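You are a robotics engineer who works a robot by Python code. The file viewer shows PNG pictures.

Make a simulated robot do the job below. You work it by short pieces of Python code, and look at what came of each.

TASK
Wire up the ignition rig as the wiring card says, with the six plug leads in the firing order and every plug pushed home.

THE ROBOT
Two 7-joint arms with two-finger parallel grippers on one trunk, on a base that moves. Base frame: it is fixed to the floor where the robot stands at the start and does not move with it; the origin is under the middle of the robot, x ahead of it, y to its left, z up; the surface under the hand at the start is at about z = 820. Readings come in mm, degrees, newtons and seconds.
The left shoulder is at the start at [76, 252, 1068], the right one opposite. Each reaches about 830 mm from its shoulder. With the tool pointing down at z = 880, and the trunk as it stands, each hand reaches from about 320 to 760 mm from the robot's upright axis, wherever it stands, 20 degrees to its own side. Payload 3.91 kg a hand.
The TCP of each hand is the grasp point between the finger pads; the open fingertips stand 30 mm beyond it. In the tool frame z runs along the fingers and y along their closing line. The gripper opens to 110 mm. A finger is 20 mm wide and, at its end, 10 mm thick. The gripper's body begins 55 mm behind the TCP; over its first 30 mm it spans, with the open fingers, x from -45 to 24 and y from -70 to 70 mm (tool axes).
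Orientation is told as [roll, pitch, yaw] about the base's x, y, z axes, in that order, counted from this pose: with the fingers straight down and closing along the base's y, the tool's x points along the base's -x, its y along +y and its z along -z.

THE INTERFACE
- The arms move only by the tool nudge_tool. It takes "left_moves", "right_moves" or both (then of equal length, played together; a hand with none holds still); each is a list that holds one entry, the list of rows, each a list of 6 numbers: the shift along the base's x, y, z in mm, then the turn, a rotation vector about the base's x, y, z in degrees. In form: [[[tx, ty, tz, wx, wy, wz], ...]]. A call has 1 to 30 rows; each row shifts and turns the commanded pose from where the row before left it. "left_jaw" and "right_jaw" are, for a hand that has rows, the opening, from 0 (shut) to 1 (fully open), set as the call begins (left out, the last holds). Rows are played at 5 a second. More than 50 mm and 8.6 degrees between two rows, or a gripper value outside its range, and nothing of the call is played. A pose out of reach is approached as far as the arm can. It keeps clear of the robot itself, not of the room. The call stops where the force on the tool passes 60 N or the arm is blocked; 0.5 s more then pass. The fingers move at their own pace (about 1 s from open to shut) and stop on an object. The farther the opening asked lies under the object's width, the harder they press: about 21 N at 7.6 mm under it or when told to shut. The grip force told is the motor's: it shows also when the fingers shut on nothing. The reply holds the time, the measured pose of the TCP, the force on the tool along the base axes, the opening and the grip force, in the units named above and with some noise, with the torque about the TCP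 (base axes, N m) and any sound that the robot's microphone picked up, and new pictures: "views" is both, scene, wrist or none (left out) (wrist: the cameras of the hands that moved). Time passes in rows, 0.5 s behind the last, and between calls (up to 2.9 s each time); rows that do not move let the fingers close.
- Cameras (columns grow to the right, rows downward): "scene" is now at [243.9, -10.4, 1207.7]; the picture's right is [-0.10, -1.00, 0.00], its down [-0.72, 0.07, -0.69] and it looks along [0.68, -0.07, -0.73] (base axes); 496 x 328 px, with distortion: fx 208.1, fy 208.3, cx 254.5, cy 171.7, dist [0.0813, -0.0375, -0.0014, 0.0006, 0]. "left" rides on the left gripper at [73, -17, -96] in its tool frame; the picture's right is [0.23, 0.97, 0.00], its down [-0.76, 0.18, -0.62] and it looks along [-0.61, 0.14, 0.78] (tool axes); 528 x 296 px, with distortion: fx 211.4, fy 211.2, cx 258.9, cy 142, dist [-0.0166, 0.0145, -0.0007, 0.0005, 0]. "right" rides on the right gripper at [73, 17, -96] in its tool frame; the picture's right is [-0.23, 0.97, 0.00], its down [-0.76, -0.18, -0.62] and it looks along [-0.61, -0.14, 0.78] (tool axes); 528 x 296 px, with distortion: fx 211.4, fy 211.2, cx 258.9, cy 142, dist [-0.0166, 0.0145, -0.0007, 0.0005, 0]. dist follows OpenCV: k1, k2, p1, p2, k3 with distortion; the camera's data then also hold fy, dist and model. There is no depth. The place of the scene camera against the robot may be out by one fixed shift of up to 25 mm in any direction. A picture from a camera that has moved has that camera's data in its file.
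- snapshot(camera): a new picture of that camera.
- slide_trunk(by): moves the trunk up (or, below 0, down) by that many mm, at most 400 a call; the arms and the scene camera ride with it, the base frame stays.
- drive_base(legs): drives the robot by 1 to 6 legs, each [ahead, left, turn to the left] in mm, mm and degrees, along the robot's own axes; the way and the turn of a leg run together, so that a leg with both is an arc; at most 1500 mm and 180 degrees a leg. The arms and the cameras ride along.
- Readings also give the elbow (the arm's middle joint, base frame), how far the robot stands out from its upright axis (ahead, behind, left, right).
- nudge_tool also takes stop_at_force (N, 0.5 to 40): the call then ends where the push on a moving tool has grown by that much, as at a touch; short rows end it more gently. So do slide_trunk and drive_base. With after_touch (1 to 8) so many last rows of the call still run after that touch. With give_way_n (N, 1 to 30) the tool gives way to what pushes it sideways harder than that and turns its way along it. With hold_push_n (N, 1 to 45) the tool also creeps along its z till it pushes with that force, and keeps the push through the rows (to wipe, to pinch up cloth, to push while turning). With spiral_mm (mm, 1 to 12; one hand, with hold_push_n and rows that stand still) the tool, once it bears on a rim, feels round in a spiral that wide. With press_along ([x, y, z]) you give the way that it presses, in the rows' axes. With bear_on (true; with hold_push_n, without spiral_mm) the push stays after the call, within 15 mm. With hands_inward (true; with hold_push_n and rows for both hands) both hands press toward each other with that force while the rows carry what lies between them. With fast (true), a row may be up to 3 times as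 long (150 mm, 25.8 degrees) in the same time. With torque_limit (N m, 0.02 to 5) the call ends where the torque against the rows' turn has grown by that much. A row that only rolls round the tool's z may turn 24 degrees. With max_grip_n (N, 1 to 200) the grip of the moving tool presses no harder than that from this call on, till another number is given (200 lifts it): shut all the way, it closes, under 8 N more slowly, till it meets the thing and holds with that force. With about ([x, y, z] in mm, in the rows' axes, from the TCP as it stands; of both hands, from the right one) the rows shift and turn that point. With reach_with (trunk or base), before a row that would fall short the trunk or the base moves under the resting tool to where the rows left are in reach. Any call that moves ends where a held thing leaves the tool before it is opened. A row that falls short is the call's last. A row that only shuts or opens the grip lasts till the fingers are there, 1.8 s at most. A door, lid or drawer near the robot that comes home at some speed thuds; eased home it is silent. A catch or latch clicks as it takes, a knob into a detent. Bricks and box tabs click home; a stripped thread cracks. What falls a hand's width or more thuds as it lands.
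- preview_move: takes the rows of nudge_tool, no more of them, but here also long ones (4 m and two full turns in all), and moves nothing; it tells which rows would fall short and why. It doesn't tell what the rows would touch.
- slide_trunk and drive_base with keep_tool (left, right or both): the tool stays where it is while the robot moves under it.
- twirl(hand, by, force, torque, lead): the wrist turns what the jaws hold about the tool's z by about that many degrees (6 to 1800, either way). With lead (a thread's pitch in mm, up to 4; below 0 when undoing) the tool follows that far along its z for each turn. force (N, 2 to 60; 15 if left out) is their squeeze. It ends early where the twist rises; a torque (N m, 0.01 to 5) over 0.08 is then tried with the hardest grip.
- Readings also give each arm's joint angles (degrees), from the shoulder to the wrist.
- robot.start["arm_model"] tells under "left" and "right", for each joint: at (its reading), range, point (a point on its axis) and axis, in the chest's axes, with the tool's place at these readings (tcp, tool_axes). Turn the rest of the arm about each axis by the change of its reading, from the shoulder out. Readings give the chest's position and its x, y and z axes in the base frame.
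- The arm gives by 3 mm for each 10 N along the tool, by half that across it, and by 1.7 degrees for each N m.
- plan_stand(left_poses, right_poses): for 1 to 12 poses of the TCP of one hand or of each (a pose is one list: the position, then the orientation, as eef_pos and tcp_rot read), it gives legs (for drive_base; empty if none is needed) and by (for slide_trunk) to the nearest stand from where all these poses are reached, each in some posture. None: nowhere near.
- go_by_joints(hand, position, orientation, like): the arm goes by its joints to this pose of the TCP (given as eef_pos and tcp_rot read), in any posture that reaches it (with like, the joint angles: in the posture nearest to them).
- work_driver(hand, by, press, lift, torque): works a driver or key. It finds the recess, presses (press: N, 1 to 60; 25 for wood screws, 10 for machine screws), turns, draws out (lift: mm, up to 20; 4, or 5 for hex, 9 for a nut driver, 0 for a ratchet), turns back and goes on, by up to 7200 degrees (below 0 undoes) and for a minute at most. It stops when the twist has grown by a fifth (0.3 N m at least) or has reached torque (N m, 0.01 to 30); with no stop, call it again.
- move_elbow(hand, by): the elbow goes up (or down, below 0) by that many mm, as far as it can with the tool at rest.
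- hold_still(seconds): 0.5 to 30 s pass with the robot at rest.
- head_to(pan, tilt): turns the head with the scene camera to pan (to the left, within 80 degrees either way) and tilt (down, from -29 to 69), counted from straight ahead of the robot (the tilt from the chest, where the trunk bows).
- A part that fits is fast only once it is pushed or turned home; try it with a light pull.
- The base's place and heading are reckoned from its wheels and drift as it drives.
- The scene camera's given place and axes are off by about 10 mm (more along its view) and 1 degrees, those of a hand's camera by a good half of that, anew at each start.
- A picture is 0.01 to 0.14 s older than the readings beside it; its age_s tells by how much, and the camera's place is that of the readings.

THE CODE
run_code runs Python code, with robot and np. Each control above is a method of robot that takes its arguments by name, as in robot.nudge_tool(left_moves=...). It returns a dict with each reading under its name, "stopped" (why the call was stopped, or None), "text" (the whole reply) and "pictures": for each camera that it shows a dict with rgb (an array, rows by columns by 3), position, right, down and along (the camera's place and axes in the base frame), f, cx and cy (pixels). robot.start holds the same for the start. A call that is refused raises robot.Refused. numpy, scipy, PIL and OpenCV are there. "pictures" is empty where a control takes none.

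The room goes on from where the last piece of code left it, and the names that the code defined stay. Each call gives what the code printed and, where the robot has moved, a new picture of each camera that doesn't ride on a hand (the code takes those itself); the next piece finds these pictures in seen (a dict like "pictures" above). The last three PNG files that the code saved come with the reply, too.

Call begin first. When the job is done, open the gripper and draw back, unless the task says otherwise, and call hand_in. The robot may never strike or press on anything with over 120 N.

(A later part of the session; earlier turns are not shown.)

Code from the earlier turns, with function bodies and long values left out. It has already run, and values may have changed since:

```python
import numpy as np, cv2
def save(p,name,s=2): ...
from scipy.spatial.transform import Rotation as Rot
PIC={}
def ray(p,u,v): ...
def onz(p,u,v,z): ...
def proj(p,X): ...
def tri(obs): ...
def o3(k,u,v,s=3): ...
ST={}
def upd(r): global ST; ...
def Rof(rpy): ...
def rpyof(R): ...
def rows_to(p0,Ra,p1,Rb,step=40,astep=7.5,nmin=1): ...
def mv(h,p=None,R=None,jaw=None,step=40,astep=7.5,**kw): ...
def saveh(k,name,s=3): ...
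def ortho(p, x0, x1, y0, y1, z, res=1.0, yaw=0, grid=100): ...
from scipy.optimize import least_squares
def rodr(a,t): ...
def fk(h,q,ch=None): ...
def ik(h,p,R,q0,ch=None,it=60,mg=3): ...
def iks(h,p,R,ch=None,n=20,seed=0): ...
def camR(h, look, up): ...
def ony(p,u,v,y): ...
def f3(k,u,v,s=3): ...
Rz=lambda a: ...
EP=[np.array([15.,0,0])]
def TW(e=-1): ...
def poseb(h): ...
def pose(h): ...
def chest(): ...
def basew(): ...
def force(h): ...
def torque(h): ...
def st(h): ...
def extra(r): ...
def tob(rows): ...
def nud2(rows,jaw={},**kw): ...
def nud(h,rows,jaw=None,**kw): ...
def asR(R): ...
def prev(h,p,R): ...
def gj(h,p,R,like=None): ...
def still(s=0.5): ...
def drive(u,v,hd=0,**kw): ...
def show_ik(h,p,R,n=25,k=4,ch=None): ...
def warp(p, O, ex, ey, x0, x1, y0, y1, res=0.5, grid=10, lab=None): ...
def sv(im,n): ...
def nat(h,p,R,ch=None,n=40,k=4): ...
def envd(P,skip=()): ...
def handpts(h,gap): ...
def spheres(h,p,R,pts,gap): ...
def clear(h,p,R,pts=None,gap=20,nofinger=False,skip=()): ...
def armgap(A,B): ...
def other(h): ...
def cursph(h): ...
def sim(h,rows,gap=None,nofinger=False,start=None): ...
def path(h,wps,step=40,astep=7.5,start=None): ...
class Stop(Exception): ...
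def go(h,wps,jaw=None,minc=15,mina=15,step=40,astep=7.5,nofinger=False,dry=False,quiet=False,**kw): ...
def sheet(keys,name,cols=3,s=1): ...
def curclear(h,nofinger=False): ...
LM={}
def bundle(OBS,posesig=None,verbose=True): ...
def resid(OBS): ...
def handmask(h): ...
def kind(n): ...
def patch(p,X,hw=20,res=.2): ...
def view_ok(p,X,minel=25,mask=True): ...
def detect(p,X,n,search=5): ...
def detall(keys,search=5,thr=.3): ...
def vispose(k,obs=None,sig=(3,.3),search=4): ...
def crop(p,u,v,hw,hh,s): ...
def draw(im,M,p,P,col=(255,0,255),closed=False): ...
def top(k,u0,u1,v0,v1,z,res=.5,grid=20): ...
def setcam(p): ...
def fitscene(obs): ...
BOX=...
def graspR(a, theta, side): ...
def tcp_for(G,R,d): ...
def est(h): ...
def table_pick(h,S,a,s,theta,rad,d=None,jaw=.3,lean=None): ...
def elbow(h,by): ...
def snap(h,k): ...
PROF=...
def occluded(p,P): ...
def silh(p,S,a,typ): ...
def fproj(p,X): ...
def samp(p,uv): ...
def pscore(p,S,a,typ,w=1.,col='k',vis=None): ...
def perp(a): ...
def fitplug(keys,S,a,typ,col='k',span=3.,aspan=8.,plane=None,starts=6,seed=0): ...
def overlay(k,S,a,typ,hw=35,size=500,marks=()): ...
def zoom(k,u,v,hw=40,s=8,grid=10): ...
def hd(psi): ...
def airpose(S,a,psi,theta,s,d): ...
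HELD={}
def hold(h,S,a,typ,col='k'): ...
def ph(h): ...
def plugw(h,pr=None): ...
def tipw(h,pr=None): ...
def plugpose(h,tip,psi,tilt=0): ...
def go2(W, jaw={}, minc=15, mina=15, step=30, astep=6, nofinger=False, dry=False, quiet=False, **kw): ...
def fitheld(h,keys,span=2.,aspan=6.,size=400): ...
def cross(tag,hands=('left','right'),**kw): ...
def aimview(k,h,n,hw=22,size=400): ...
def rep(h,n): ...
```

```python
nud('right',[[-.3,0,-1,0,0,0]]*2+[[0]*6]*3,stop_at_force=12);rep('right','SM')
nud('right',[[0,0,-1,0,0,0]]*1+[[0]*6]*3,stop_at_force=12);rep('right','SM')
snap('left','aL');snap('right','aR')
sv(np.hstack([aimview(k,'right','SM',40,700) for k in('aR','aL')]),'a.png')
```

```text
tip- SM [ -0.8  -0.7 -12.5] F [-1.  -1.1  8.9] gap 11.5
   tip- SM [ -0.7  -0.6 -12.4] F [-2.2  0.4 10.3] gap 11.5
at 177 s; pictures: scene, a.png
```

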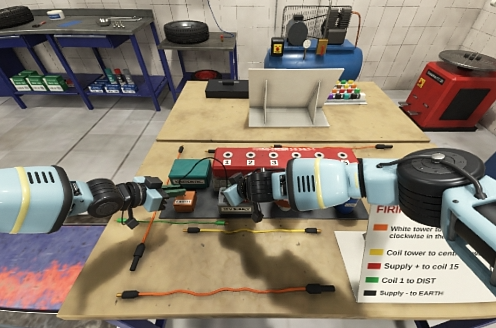

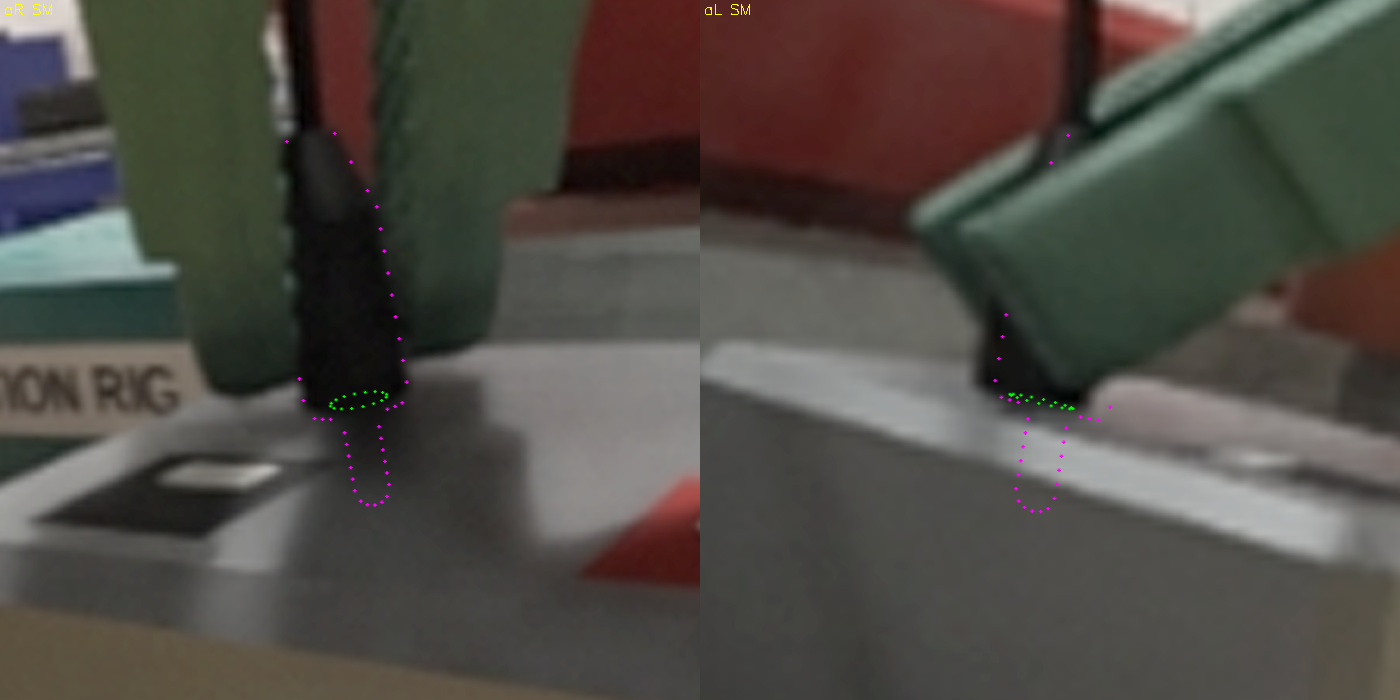

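```python
nud('right',[[0,0,-1,0,0,0]]*2+[[0]*6]*3,stop_at_force=8);rep('right','SM')
def relax(h):
    for i in range(3):
        F=force(h)
        if np.linalg.norm(F)<2.2:break
        R=pose(h)[1];d=R@(np.array([.15,.15,.3])*(F@R));nud(h,[list(d)+[0,0,0]]+[[0]*6]*3)
    print('   relaxed F',force(h))
relax('right')
def enter(h,n,off=(0,0),f=4,dep=4.5):
    # from a hover: centre, then go down until the tip is dep in, or a touch
    d=tipw(h)-LM[n];d[:2]-=off
    nud(h,[[-d[0],-d[1],min(0,2.5-d[2]),0,0,0]]+[[0]*6]);d=rep(h,n)
    k=int(round(d[2]+dep));nud(h,[[0,0,-1,0,0,0]]*k+[[0]*6]*2,stop_at_force=f);still();return rep(h,n)
def push(h,n,fmax=15,step=2,maxn=16,extra_depth=1.5,comply=.5):
    pin=PROF[HELD[h]['typ']]['pin'];snapd=False
    for i in range(maxn):
        F=force(h);lat=np.clip(F[:2]*.15*comply,-.5,.5)*(np.abs(F[:2])>1.5)
        r=nud(h,[[lat[0],lat[1],-step/2,0,0,0],[0,0,-step/2,0,0,0]]+[[0]*6]*3);snapd|='snap' in r['text'] or 'click' in r['text']
        d=rep(h,n)
        if force(h)[2]>fmax or d[2]<-pin-extra_depth or np.linalg.norm(force(h)[:2])>10:break
    return snapd
enter('left','E')
snap('left','aL');snap('right','aR')
sv(np.hstack([aimview(k,'left','E') for k in('aL','aR')]),'a.png')
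```

```text
tip- SM [ -0.6   0.  -12.8] F [-2.9 -2.2 14.4] gap 11.5
   relaxed F [0.8 2.6 4.4]
   tip- E [0.4 0.8 2.1] F [ 0.7  0.4 -0.7] gap 11.6
   >> stopped in row 9 (left hand): the force on the tool changed by as much as was asked; the commanded pose now lies on the row's line, as far along as the tool got
   tip- E [ 0.  -0.8 -4.6] F [-0.3  0.2 -0.9] gap 11.6
at 185 s; pictures: scene, a.png
```

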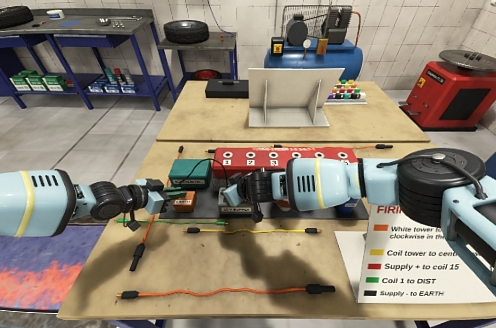

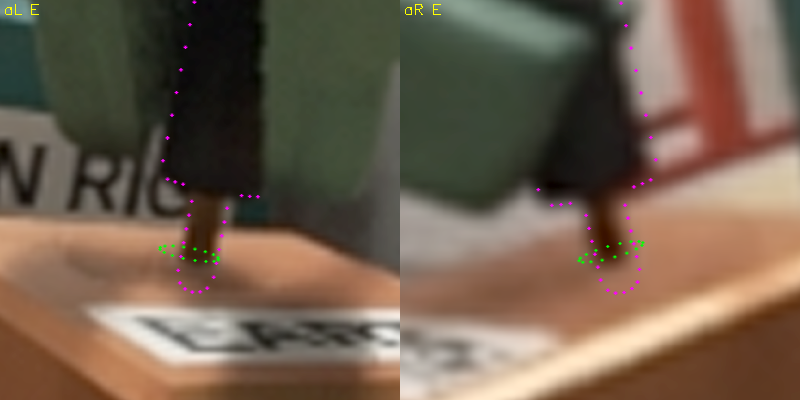

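```python
print(push('left','E',fmax=14.5))
snap('left','aL');snap('right','aR')
sv(np.hstack([aimview(k,'left','E',35,700) for k in('aL','aR')]),'a.png')
```

```text
tip- E [ 0.4 -1.  -4.3] F [-1.   0.8  3.9] gap 11.6
   tip- E [ 0.4  0.2 -6. ] F [-2.5  2.7  3.6] gap 11.6
   tip- E [ 0.6 -0.2 -6.5] F [-1.   0.9  6.5] gap 11.6
   tip- E [ 0.4  0.3 -7.9] F [-2.   0.9  8.1] gap 11.6
   tip- E [ 0.4  0.3 -7.9] F [-1.6  1.8  8.2] gap 11.6
   tip- E [  0.1  -0.2 -10.8] F [-0.6  1.   7.6] gap 11.6
   >> heard: snap
   tip- E [  0.5  -0.6 -12.4] F [-3.8  3.1  9.6] gap 11.6
   tip- E [  0.4  -1.2 -11.6] F [-3.   2.4 14.3] gap 11.6
   tip- E [  1.   -1.1 -11.9] F [-1.9  0.5 17.7] gap 11.6
True
at 194 s; pictures: scene, a.png
```

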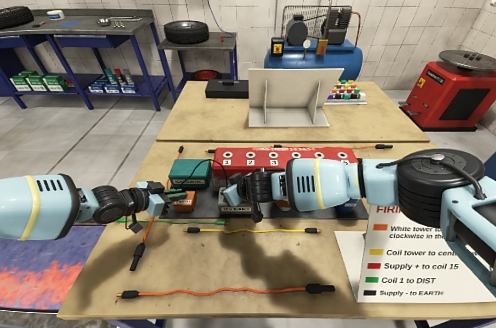

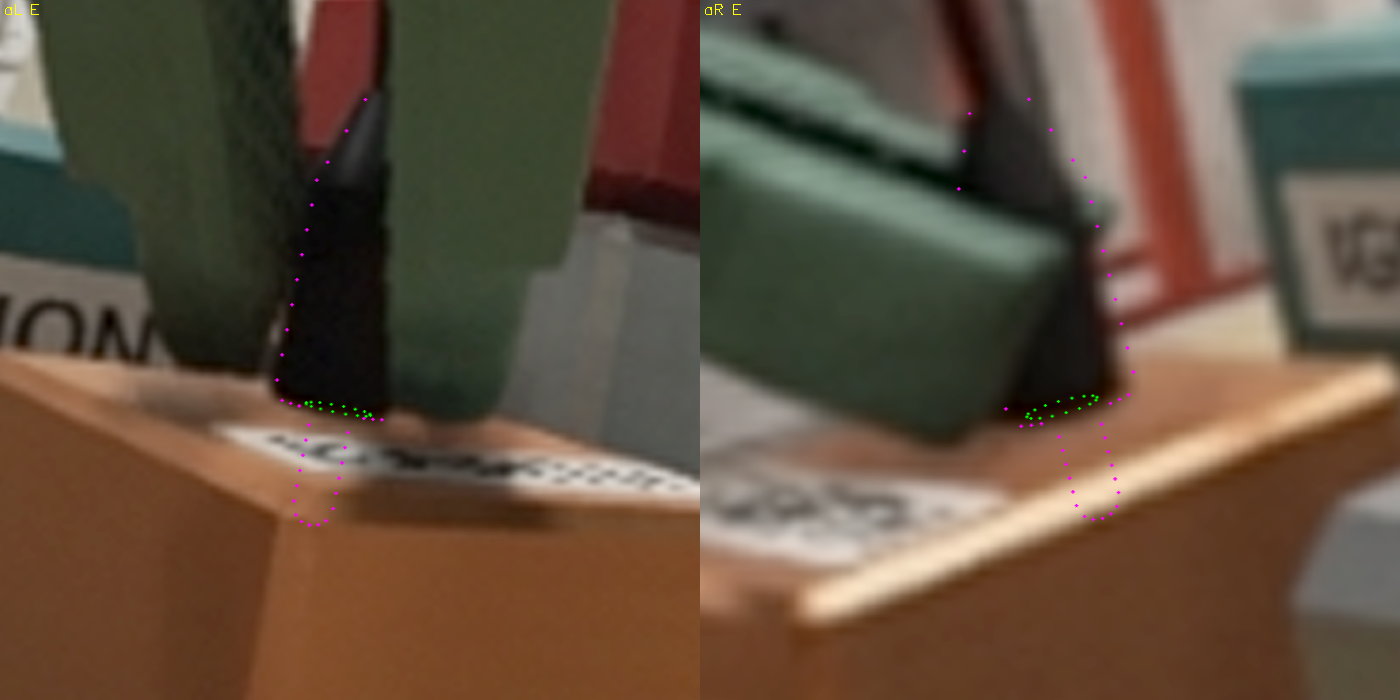

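```python
def release(h,back=45,extra_gap=12):
    relax(h);g=ST[h+'_finger_gap']+extra_gap
    nud(h,[[0]*6]*3,jaw=g/110);p,R=pose(h);d=-R[:,2]*back
    nud(h,[list(d/4)+[0,0,0]]*4,stop_at_force=6);st(h);HELD.pop(h,None)
release('left');release('right')
still();snap('left','aL');snap('right','aR');sheet(['aL','aR'],'a.png',2,1.5)
go2([dict(left=([540,660,1050],[0,-40,-60]),right=([560,330,1060],[0,-40,45]))])
still();snap('scene','s');saveh('s','b.png')
```

```text
relaxed F [ 1.8 -0.6  4. ]
left pos [612.4 623.8 911.8] rot [  1.2 -55.3 -45.2] F [ 0.1  0.4 -0.5] gap 23.5 gf 0.1 q [  98   59 -131   98   71    7   10] stopped None
   relaxed F [-0.2  0.5  0.2]
right pos [620.8 400.2 941.8] rot [  0.4 -47.6  44.8] F [0.1 0.5 0. ] gap 23.8 gf 0.0 q [  90   14 -109   90   35  -35   63] stopped None
left pos [ 537.2  659.4 1050.9] rot [ -0.5 -40.2 -59.7] F [-0.3  0.8  0.6] gap 23.5 gf 0.1 q [ 133   75 -140  113  -61   38  137] stopped None
right pos [ 559.7  327.9 1061.3] rot [  0.1 -40.   45. ] F [0.2 0.1 1.3] gap 23.8 gf 0.1 q [ 110   28 -110  114   57  -45   58] stopped None
at 209 s; pictures: scene, a.png, b.png
```

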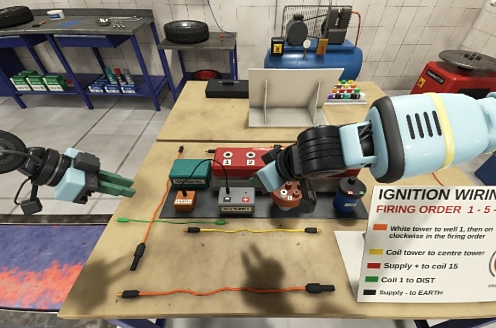

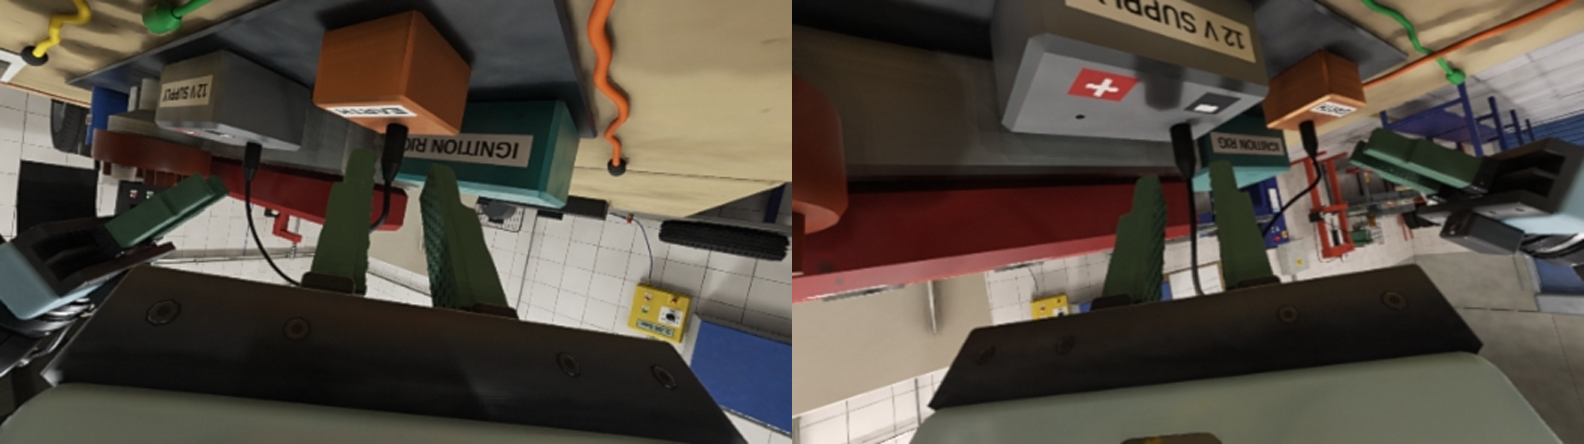

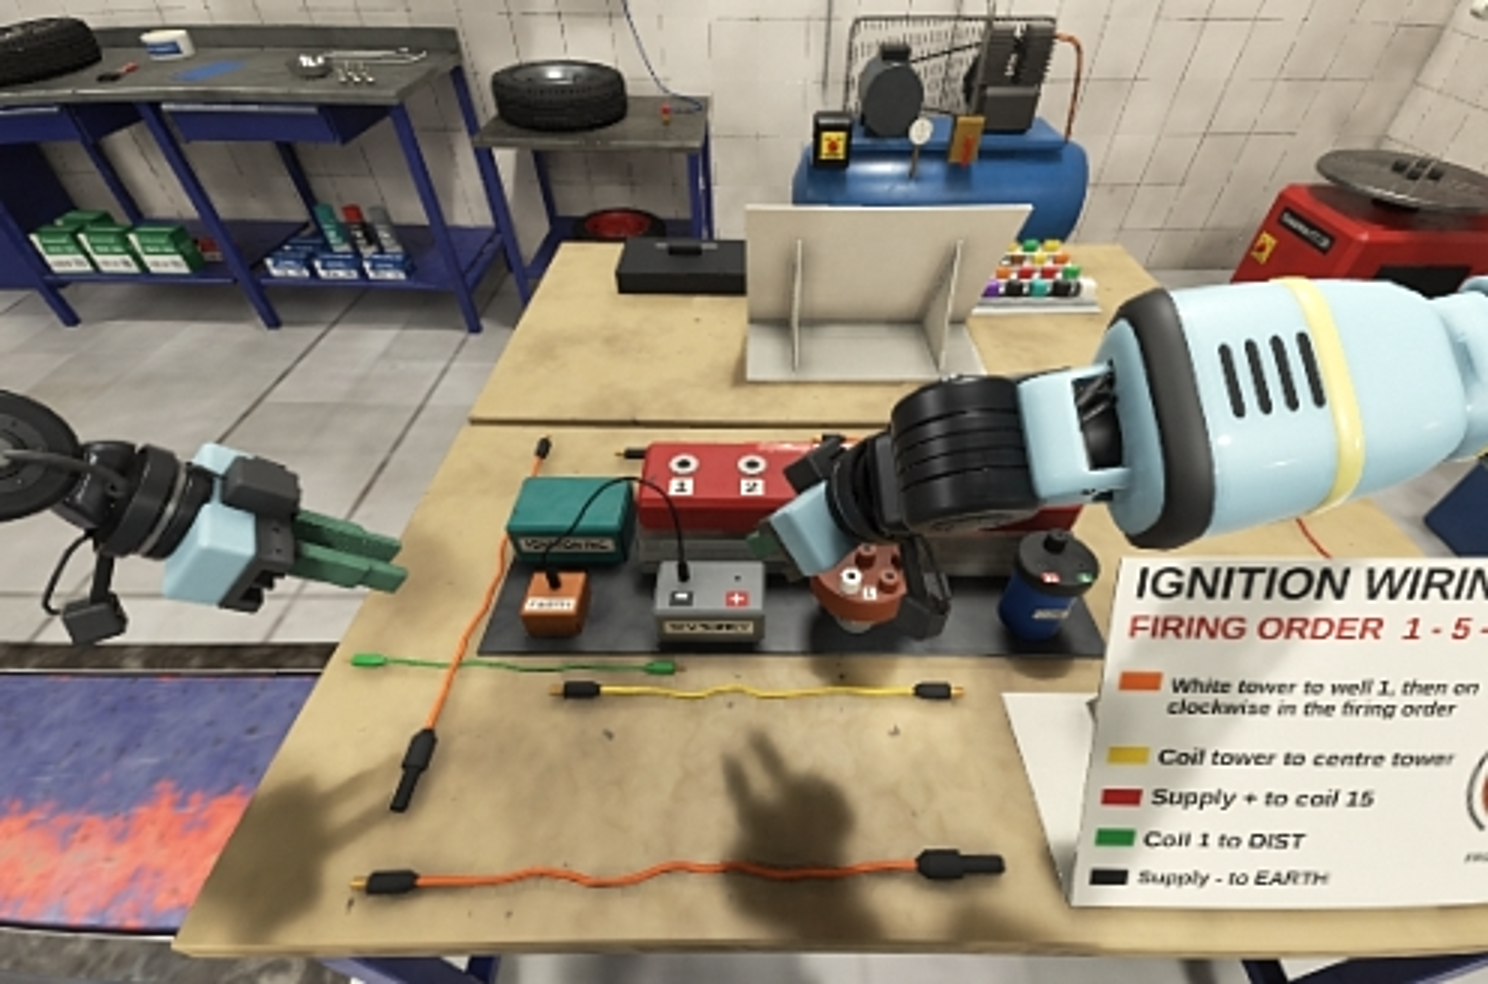

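```python
print('edge',[onz(*o3('s',u,v),820) for u,v in((175,940),(700,936),(1450,930))])
BOX['blackarch']=([645,425,820],[668,590,1005])
def chest_at(b,z):
    zs=[1079,1200.5,1223,1253.3];xs=[59.4,29.4,18.3,-3.3];bs=[31.9,20.6,17.2,11.5]
    x=np.interp(z,zs,xs);bo=np.interp(z,zs,bs)
    return np.array([b[0]+x,b[1],z]),Rot.from_euler('y',bo,degrees=True).as_matrix()
print(chest()[0],np.degrees(np.arcsin(chest()[1][0,2])))
def natc(h,p,R,ch,gap=30,n=40,k=4,nofinger=True):
    R=asR(R);o=[(a,q,pts,clear(h,np.array(p,float),R,pts,gap,nofinger)) for a,q,pts in iks(h,p,R,ch=ch,n=n) if -12<q[1]<100 and abs(q[2])<140]
    o.sort(key=lambda x:-(min(x[0],30)+min(x[3][0],60)*.5-abs(x[1][6])*.03))
    for a,q,pts,c in o[:k]: print('  ',h,round(a),np.round(q).astype(int).tolist(),'elbow',np.round(pts[3]),c)
    if not o: print('  ',h,'none')
    return o
ch=chest_at([250,450],1190)
def fetchR(yaw,phi,side=0):
    # closing along u, leaned forward by phi; yaw +-90; side: extra lean of the fingers toward +v
    return Rot.from_euler('y',-phi,degrees=True).as_matrix()@Rot.from_euler('x',side,degrees=True).as_matrix()@Rof([0,0,yaw])
for yaw in(-90,90):
    R=fetchR(yaw,16);print(yaw,R[:,2]);natc('left',tcp_for([937,537,826],R,0),R,ch);natc('right',tcp_for([975,240,826],R,0),R,ch)
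```

```text
edge [array([336.7, 807.7, 820. ]), array([337.2, 394.8, 820. ]), array([ 344.9, -213.6,  820. ])]
[  94.4  339.5 1256.6] 9.063601492631681
-90 [ 0.3  0.  -1. ]
   left 28 [96, 5, -86, 44, -114, 68, 132] elbow [ 623.  704. 1094.] (25.0, 'body', 'block')
   left 27 [90, 4, -69, 44, -129, 74, 128] elbow [ 614.  698. 1068.] (24.7, 'fore', 'blackarch')
   left 26 [107, 3, -118, 44, -84, 56, 134] elbow [ 632.  693. 1145.] (25.0, 'body', 'block')
   left 26 [88, 3, -63, 44, 46, -76, -54] elbow [ 611.  694. 1060.] (19.0, 'fore', 'blackarch')
   right 30 [102, 11, -105, 32, -87, 58, -67] elbow [ 627.  163. 1121.] (29.3, 'upper', 'card')
   right 24 [84, 1, -18, 32, 14, -77, 99] elbow [ 608.  202. 1052.] (38.8, 'upper', 'card')
   right 27 [85, 4, -30, 32, 25, -76, 102] elbow [ 610.  191. 1057.] (31.6, 'upper', 'card')
   right 29 [86, 6, -39, 32, 33, -74, 105] elbow [ 612.  183. 1062.] (26.9, 'upper', 'card')
90 [ 0.3  0.  -1. ]
   left 28 [94, 5, -82, 44, -117, 70, -49] elbow [ 621.  703. 1088.] (26.4, 'body', 'block')
   left 28 [103, 5, -105, 44, -96, 61, -46] elbow [ 630.  701. 1124.] (26.4, 'body', 'block')
   left 28 [100, 5, -96, 44, 75, -65, 133] elbow [ 627.  704. 1110.] (26.4, 'body', 'block')
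   left 25 [86, 2, -59, 44, 42, -77, 125] elbow [ 609.  690. 1054.] (14.0, 'fore', 'blackarch')
   right 29 [87, 6, -41, 32, 35, -74, -75] elbow [ 612.  181. 1064.] (26.0, 'upper', 'card')
   right 30 [88, 7, -46, 32, 40, -73, -74] elbow [ 613.  177. 1067.] (23.6, 'upper', 'card')
   right 22 [83, -1, -11, 32, 8, -77, -83] elbow [ 607.  209. 1051.] (39.9, 'fore', 'cover')
   right 30 [89, 8, -52, 32, 45, -72, -72] elbow [ 615.  174. 1072.] (22.1, 'upper', 'card')
at 209 s; pictures: none, as the robot has not moved
```

```python
def parkR():
    b=basew();return np.array([b[0]+400,b[1]-400,1300]),Rof([0,-50,25])
def parkL():
    b=basew();return np.array([b[0]+400,b[1]+400,1250]),Rof([0,-50,-35])
go('right',[([560,200,1200],[0,-45,35]),parkR()],jaw=0)
print('boot',[onz(*o3('s',u,v),831) for u,v in((398,806),(415,772),(428,735))])
o=natc('left',[520,720,1100],[0,-10,-20],chest())
q=[x[1] for x in o if x[1][5]<0 and abs(x[1][6])<90][0]
gj('left',[520,720,1100],[0,-10,-20],q)
go('left',[([490,672,910],[0,0,0])],jaw=.4)
still();snap('left','t');saveh('t','a.png',2);sv(top('t',420,540,630,710,831.5,.12,10),'b.png')
```

```text
right pos [ 502.2  -60.4 1299.8] rot [  0.  -49.9  25.4] F [ 0.3 -0.4 -0.1] gap 0.0 gf 16.8 q [137  90 -94 120 101 -69   8] stopped None
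boot [array([434.3, 670.1, 831. ]), array([464.3, 667.3, 831. ]), array([499.8, 669.3, 831. ])]
   left 26 [89, 75, -71, 114, 88, -89, 19] elbow [ 236.  902. 1239.] (208.5, 'body', 'blackarch')
   left 20 [73, 72, -52, 114, 84, -95, 19] elbow [ 240.  898. 1211.] (208.5, 'body', 'blackarch')
   left 11 [124, 75, -112, 114, -87, 80, -161] elbow [ 231.  901. 1288.] (208.5, 'body', 'blackarch')
   left 10 [59, 67, -34, 114, -100, 102, -162] elbow [ 247.  889. 1177.] (208.5, 'body', 'blackarch')
left pos [ 518.5  719.8 1100.1] rot [  0.2 -10.1 -19.9] F [ 0.  -0.4  0.7] gap 23.5 gf 0.1 q [ 88  75 -70 114  87 -90  20] stopped None
left pos [492.5 669.8 908.3] rot [ 0.   0.3 -0.1] F [-0.4  1.4  0.7] gap 43.6 gf 0.0 q [ 69  64 -80 111  72 -79  48] stopped None
at 220 s; pictures: scene, a.png, b.png
```

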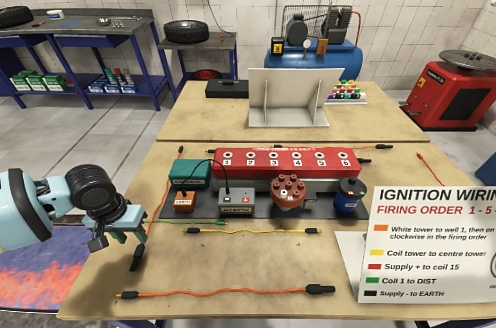

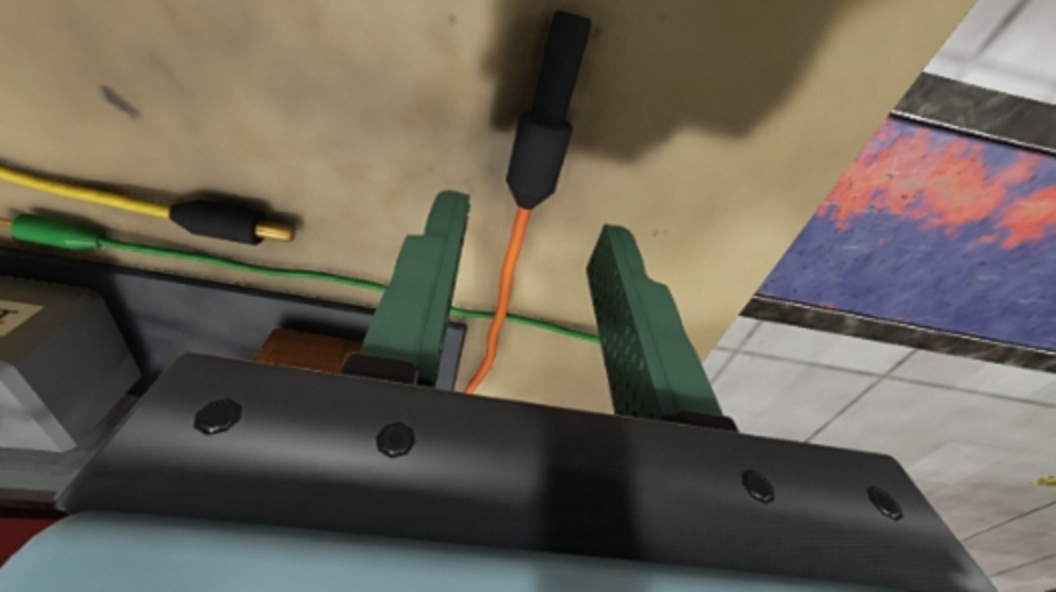

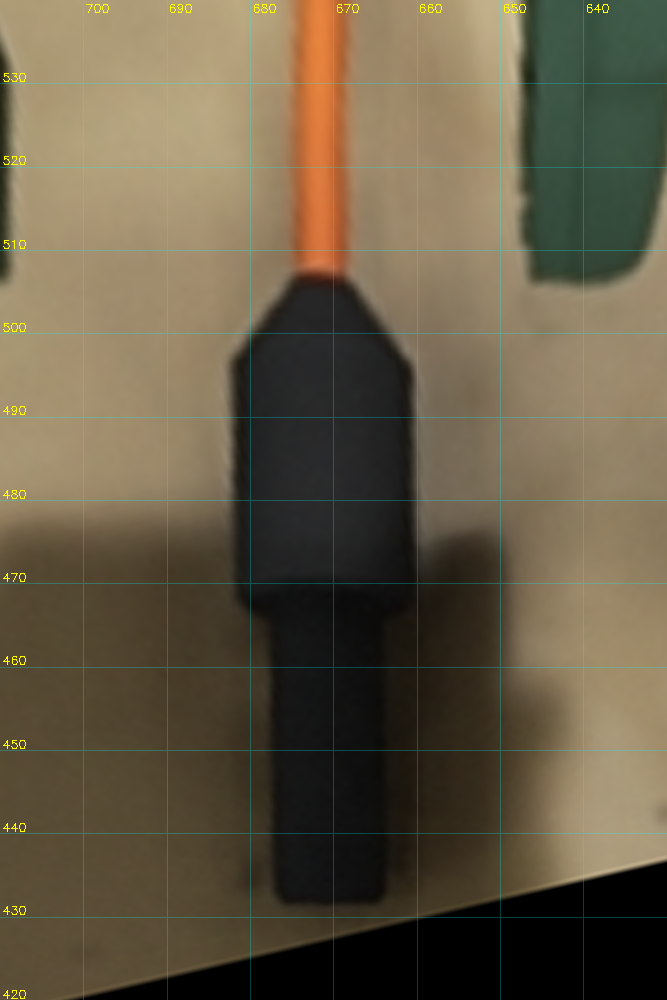

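```python
PROF['boot']=dict(pin=35.,rp=6.8,rb=11.,lb=29.,lc=39.,rc=3.5)
go('left',[([482,671.2,875],[0,0,0]),([482,671.2,853],None)],nofinger=True,step=15)
nud('left',[[0]*6]*6,jaw=0);st('left')
go('left',[([485,672,900],None),([540,690,1050],[0,-10,-5]),([610,720,1230],[0,-30,-20]),([600,740,1340],[0,-45,-30])],nofinger=True,step=20)
still(2);snap('scene','s');saveh('s','a.png',2)
```

```text
left pos [481.9 673.6 855.6] rot [-0.4 -0.1 -0.2] F [-0.2  1.1  0.1] gap 43.6 gf 0.1 q [ 63  63 -81 108  67 -72  48] stopped None
left pos [482.1 673.5 855.8] rot [-0.5 -0.2 -0.2] F [ 0.4  0.9 -0.2] gap 20.4 gf 20.9 q [ 63  63 -81 108  67 -72  48] stopped None
left pos [ 597.5  742.1 1339.3] rot [ -0.3 -45.  -29.5] F [ 0.   0.  -0.8] gap 20.4 gf 20.7 q [100  69 -51  95  96 -85  -1] stopped None
at 231 s; pictures: scene, a.png
```

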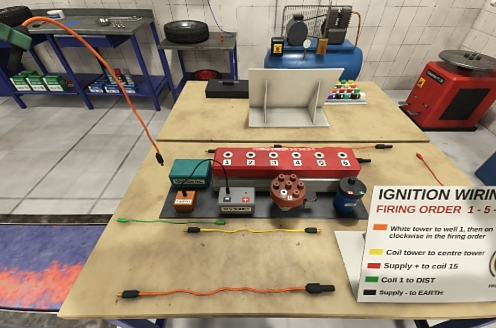

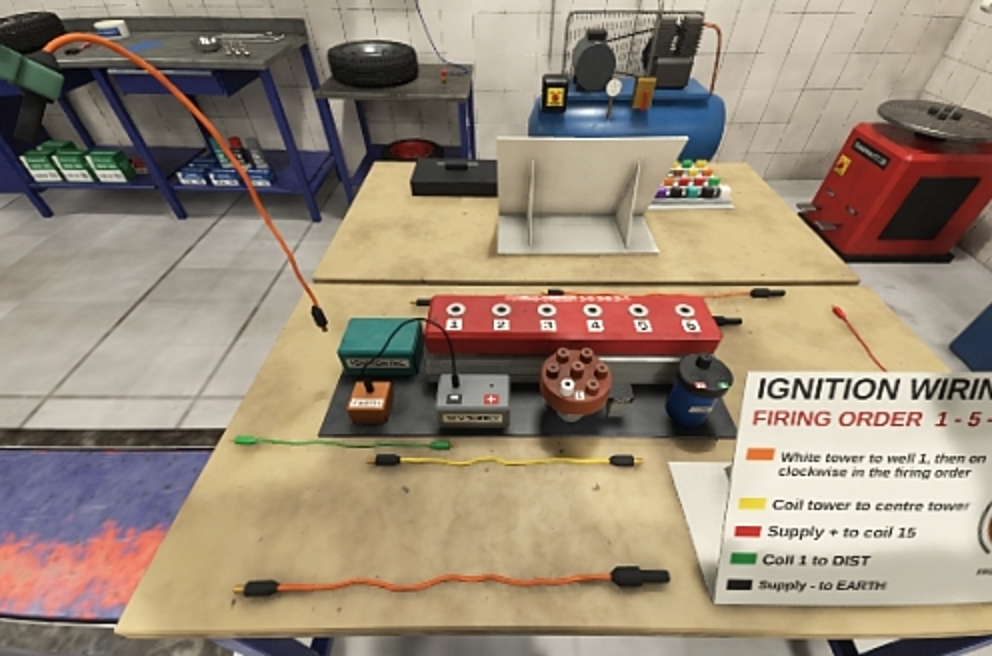

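```python
go('left',[([480,680,1320],[0,-40,-80]),([456,400,1270],[0,-35,-90])],step=15,astep=3)
still(3);snap('scene','s');snap('left','t')
sv(np.hstack([cv2.resize(PIC['s']['rgb'],None,fx=2,fy=2,interpolation=cv2.INTER_CUBIC)[:592],cv2.resize(PIC['t']['rgb'],None,fx=2,fy=2,interpolation=cv2.INTER_CUBIC)[:,200:800]]),'a.png')
```

```text
left pos [ 458.7  398.9 1270. ] rot [  0.  -35.  -89.9] F [ 0.2 -0.8  0.4] gap 20.4 gf 20.8 q [102  38 -60 116 111 -83  -6] stopped None
at 245 s; pictures: scene, a.png
```

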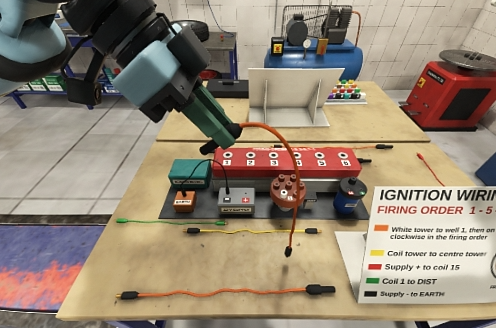

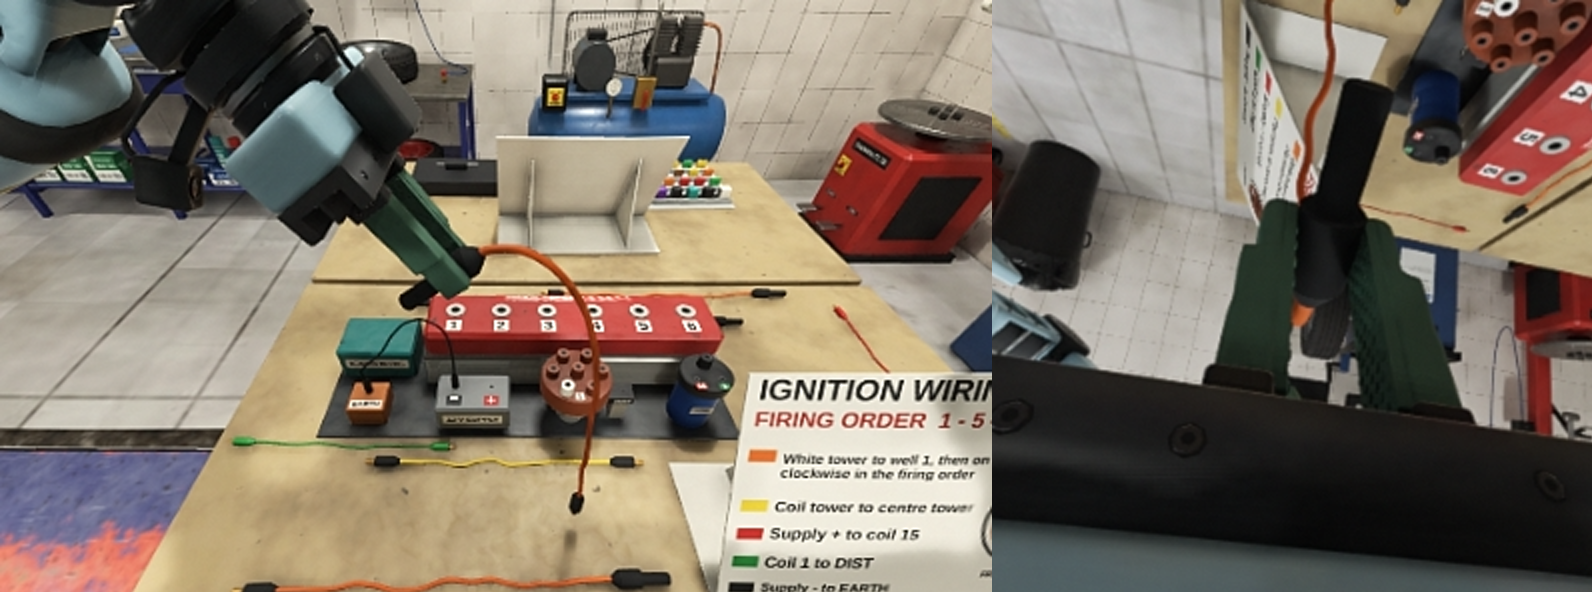

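```python
go('left',[([456,420,1190],[0,-30,-90]),([454,550,1100],[0,-20,-90]),([454,670,970],[0,-8,-90]),([454,745,875],[0,0,-90])],step=15,astep=3,nofinger=True)
nud('left',[[0,0,-2,0,0,0]]*11,stop_at_force=2.5);st('left')
nud('left',[[0]*6]*4,jaw=.35)
go('left',[(pose('left')[0]+[0,0,60],None),parkL()],nofinger=True,jaw=.35)
still();snap('scene','s');saveh('s','a.png',2)
```

```text
left pos [452.9 745.6 875.1] rot [  0.1   0.3 -90.1] F [-1.1  0.1 -1.2] gap 20.4 gf 21.0 q [ 63  75 -82 111  70 -69 -50] stopped None
   >> stopped in row 11 (left hand): the force on the tool changed by as much as was asked; the commanded pose now lies on the row's line, as far along as the tool got
left pos [452.8 745.  854.3] rot [  0.1   0.3 -90.1] F [-0.3  0.2  1.3] gap 20.4 gf 21.2 q [ 64  73 -86 109  69 -66 -50] stopped stopped in row 11 (left hand): the force on the tool changed by as much as was asked; the commanded pose now lies on the row's line, as far along as the tool got
left pos [ 502.   739.4 1251.6] rot [ -0.2 -50.3 -35. ] F [ 1.  -0.5 -0.3] gap 38.4 gf 0.1 q [ 87  98 -54 120 111 -58 -10] stopped None
at 261 s; pictures: scene, a.png
```

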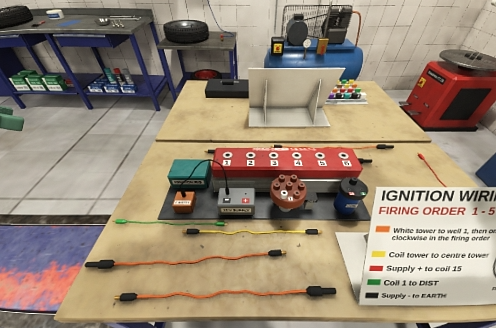

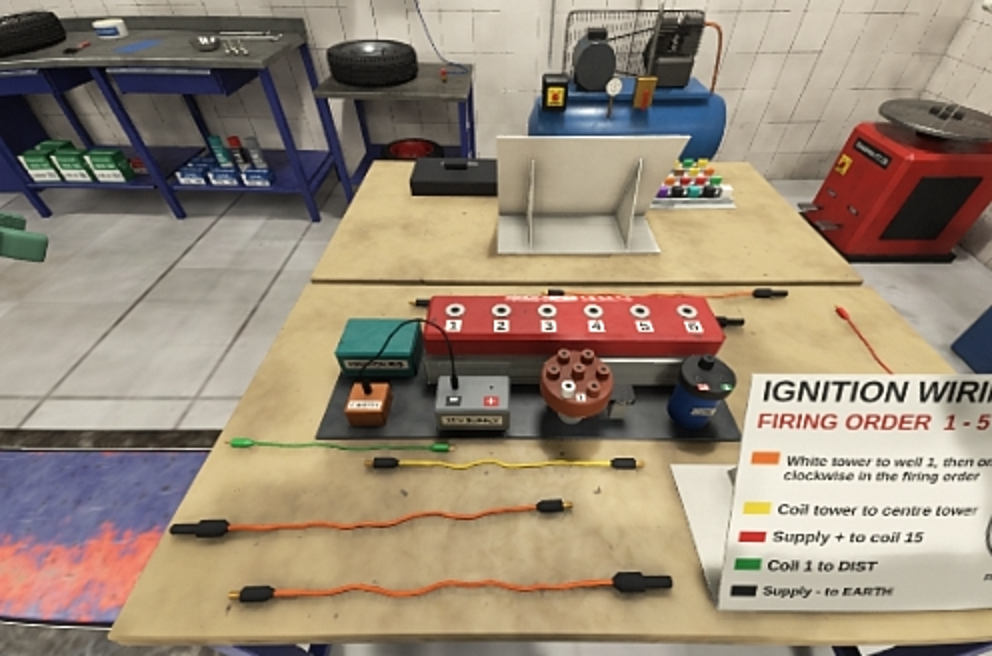

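```python
def register(keys,names=None,search=8,thr=.3,verbose=True,prior=(8,1.)):
    e0=EP[-1].copy();b=basew();obs=[]
    def apply(x):
        # small turn about the base's place plus a shift
        Rd=Rz(x[0]);t=Rd@(np.array([e0[1],e0[2],0])-[b[0],b[1],0])+[b[0]+x[1],b[1]+x[2],0];EP[-1]=np.array([e0[0]+x[0],t[0],t[1]])
    x=np.zeros(3)
    for it,sr in enumerate((search,3)):
        obs=[]
        for k in keys:
            p=setcam(PIC[k])
            for n in (names or LM):
                X=LM[n]
                if n in USED:continue
                if 'hand' not in p and kind(n)!='W' and n not in('T1','SP'):continue
                if it==0 and kind(n)!='W' and sr>5 and any(kind(m)=='W' and m not in USED for m in LM):continue
                if not view_ok(p,X,22) or ('hand' in p and np.linalg.norm(X-p['position'])>(420 if kind(n)=='W' else 330)):continue
                Y,c=detect(p,X,n,sr)
                if c<thr and np.linalg.norm(Y-X)<sr*1.4:obs.append((k,n,*proj(p,Y)[0]))
        def res(x):
            apply(x);out=[]
            for k in keys:
                p=setcam(PIC[k]);out+=[(onz(p,u,v,LM[n][2])-LM[n])[:2]/.7 for kk,n,u,v in obs if kk==k]
            return np.r_[np.concatenate(out),x[0]/prior[1],x[1:]/prior[0]]
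        if len(obs)<2:print('register: too few',len(obs));apply(x);return
        s=least_squares(res,x,loss='soft_l1');x=s.x;r=res(x)
    for k in keys:setcam(PIC[k])
    if verbose:print('register',np.round(x,2).tolist(),'n',len(obs),'rms mm',round(np.sqrt((r[:-3]**2).mean())*.7,2),'base',basew())
USED={'E','SM'}
def drive2(pts,**kw):
    b=basew();legs=[];cur=b.copy()
    for u,v in pts:
        d=Rz(-cur[2])@np.array([u-cur[0],v-cur[1],0]);turn=-cur[2] if abs(cur[2])>1.2 else 0
        legs.append([float(d[0]),float(d[1]),float(turn)]);cur=np.array([u,v,cur[2]+turn])
    r=upd(robot.drive_base(legs=legs,**kw));extra(r);EP.append(EP[-1].copy());print('base',basew(),r['stopped']);return r
def look(pan=0,tilt=45):upd(robot.head_to(pan=pan,tilt=tilt))
drive2([(100,70),(235,70)])
look(10,48);still();snap('scene','s');register(['s'],search=12);saveh('s','a.png',2);print(chest()[0],curclear('left'),curclear('right'))
```

```text
base [237.7  73.9  -0.2] None
register [-0.05, 0.79, 0.6] n 8 rms mm 0.17 base [238.7  74.6  -0.2]
[ 234.    70.1 1251.3] (218.6, 'finger', 'blackarch') (199.9, 'cam', 'card')
at 267 s; pictures: scene, a.png
```

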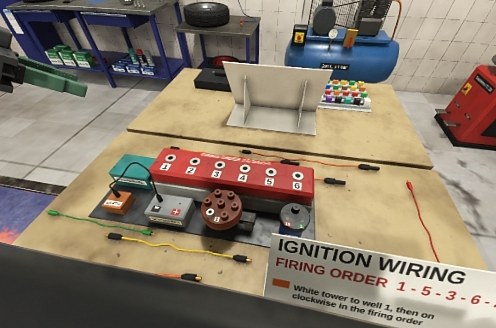

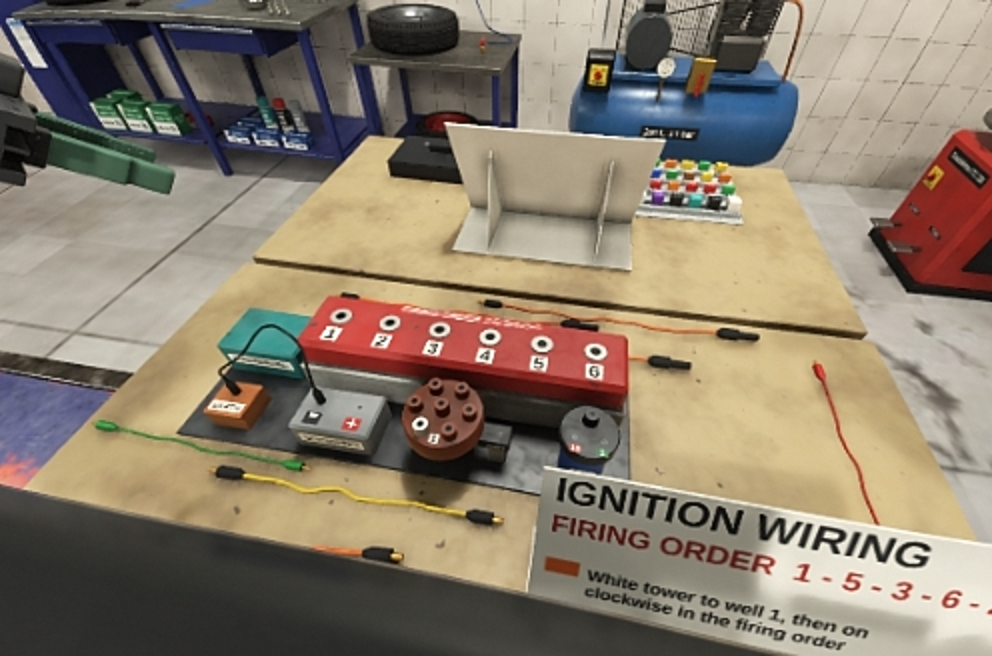

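```python
r=upd(robot.slide_trunk(by=-70));extra(r)
drive2([(263,74)]);print(chest()[0],curclear('left'),curclear('right'));st('left');st('right')
R=fetchR(-90,16);pC=tcp_for([974,240,826],R,0)
go('left',[([720,350,1150],[0,-30,-50]),(pC+[-70,0,200],R),(pC+[-15,0,60],R),(pC,R)],jaw=.3,dry=True,nofinger=True);
```

```text
base [263.9  71.9  -0.4] None
[ 298.5   70.  1181. ] (149.8, 'finger', 'blackarch') (132.8, 'cam', 'card')
left pos [ 658.9  471.6 1181.8] rot [  0.3 -50.  -34.6] F [-0.2  0.6  0.8] gap 38.4 gf 0.0 q [ 81 111 -40 126 123 -50 -17] stopped None
right pos [ 663.  -327.  1230.9] rot [ -0.  -49.7  25.6] F [-0.3 -1.  -0.8] gap 0.0 gf 16.6 q [ 96  98 -38 125 108 -67   8] stopped None
  sim left {'clear': (12.8, 'upper', 'blackarch'), 'arms': (368.0, 'upper', 'upper'), 'err': 0.2, 'mg': 10, 'q': array([ 92,  12, -66,  44,  54, -74, -60])}
at 270 s; pictures: scene
```

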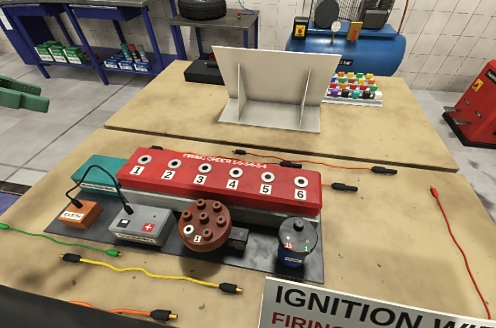

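```python
go('left',[([720,350,1150],[0,-30,-50]),(pC+[-70,0,200],R)],jaw=.3)
elbow('left',50)
go('left',[(pC+[-12,0,45],R)],jaw=.3,nofinger=True);print(curclear('left'))
still();snap('left','t');saveh('t','a.png',2);sv(top('t',920,1010,190,310,828,.12,10),'b.png')
```

```text
left pos [ 894.9  238.3 1053.7] rot [ 16.    0.  -90.2] F [0.1 0.  0. ] gap 33.3 gf 0.1 q [ 103   25  -62   78   64 -100  -45] stopped None
left pos [ 895.6  238.  1053.8] rot [ 15.8  -0.1 -90. ] F [0.1 0.5 0. ] gap 33.3 gf 0.0 q [113  28 -79  78  76 -90 -41] stopped None
   elbow [ 626.   452.3 1180.8] (89.5, 'finger', 'cover')
left pos [956.3 241.6 900.6] rot [ 16.1  -0.1 -90.2] F [ 0.7 -0.4  0.7] gap 33.3 gf 0.0 q [101  19 -83  54  70 -73 -52] stopped None
(40.9, 'upper', 'blackarch')
at 276 s; pictures: scene, a.png, b.png
```

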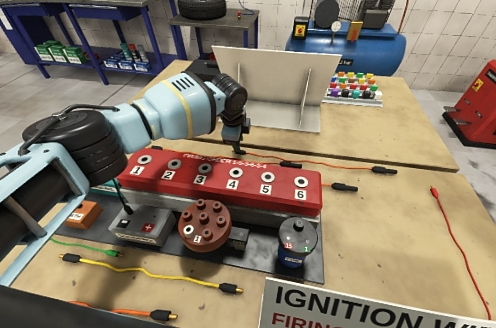

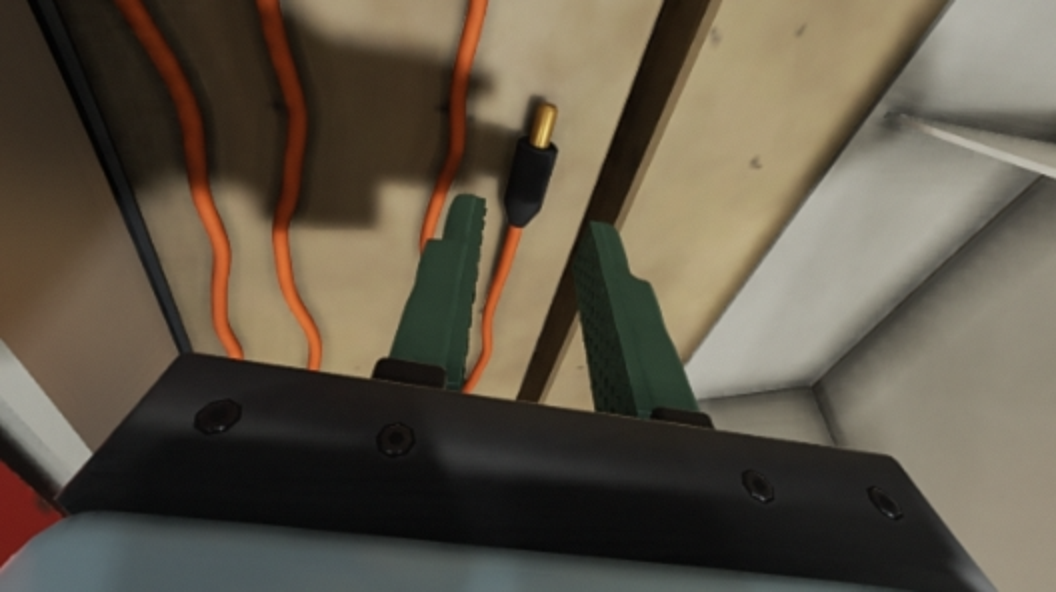

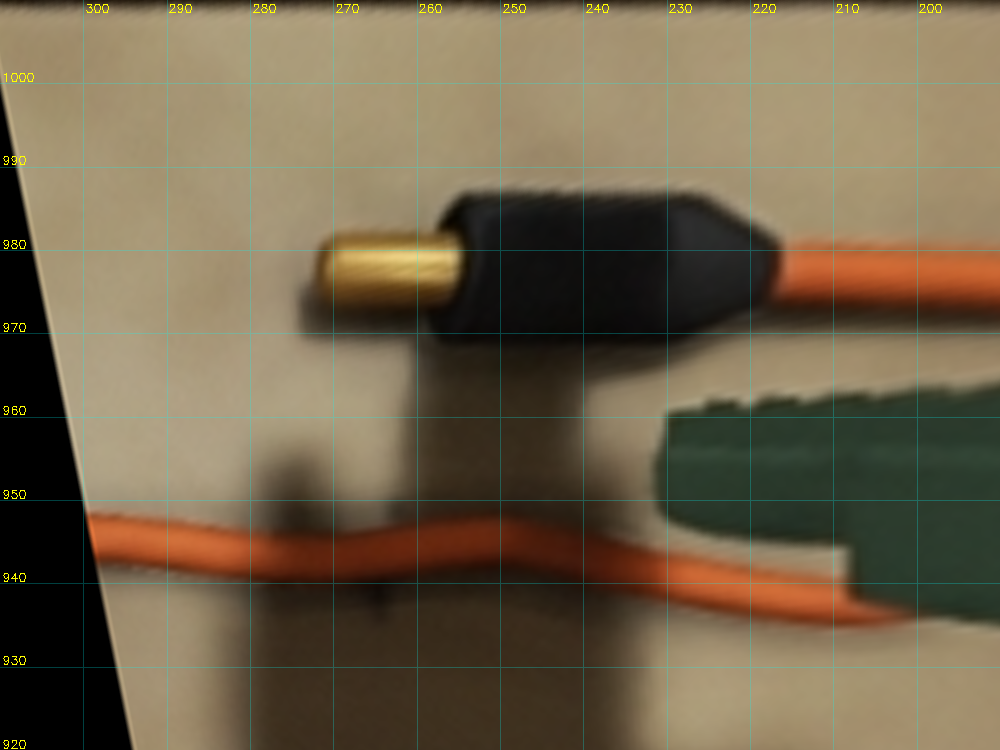

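```python
PROF['tow']=dict(pin=16.,rp=4.,rb=8.,lb=29.,lc=39.,rc=3.5)
def fine(h,p,R=None,tol=1.2,**kw):
    for i in range(2):
        e=p-est(h)[0]
        if np.linalg.norm(e)<tol:break
        mv(h,pose(h)[0]+e,R,**kw)
def fetch_grip(h,G,R,dia,open_extra=8):
    G=np.array(G,float);z=R[:,2];p=tcp_for(G,R,-4)   # fingertips 4 mm short of the plug's axis
    go(h,[(p-z*22,R),(p,R)],jaw=(dia+open_extra)/110,nofinger=True,step=15,minc=8,quiet=True);fine(h,p,R)
    nud(h,[list(z*1.5)+[0,0,0]]*10,stop_at_force=2.5);print('   depth',(est(h)[0]+30*z-G)@z)
    nud(h,[[0]*6]*5,jaw=0);st(h)
R=fetchR(-90,14)
fetch_grip('left',[978,241,828],R,16,7)
go('left',[(pose('left')[0]+[-8,0,40],None)],nofinger=True,step=10)
snap('left','t');saveh('t','a.png',2)
```

```text
>> stopped in row 8 (left hand): the force on the tool changed by as much as was asked; the commanded pose now lies on the row's line, as far along as the tool got
   depth 2.7345962365132372
left pos [974.2 240.3 855.2] rot [ 13.8   0.2 -90.1] F [-0.3  0.  -0.2] gap 15.8 gf 20.8 q [ 98   9 -82  35  71 -69 -63] stopped None
left pos [964.3 240.4 895.1] rot [ 13.8   0.2 -90. ] F [ 0.3 -0.8 -0.6] gap 15.8 gf 21.3 q [101  14 -81  45  70 -74 -58] stopped None
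at 283 s; pictures: scene, a.png
```

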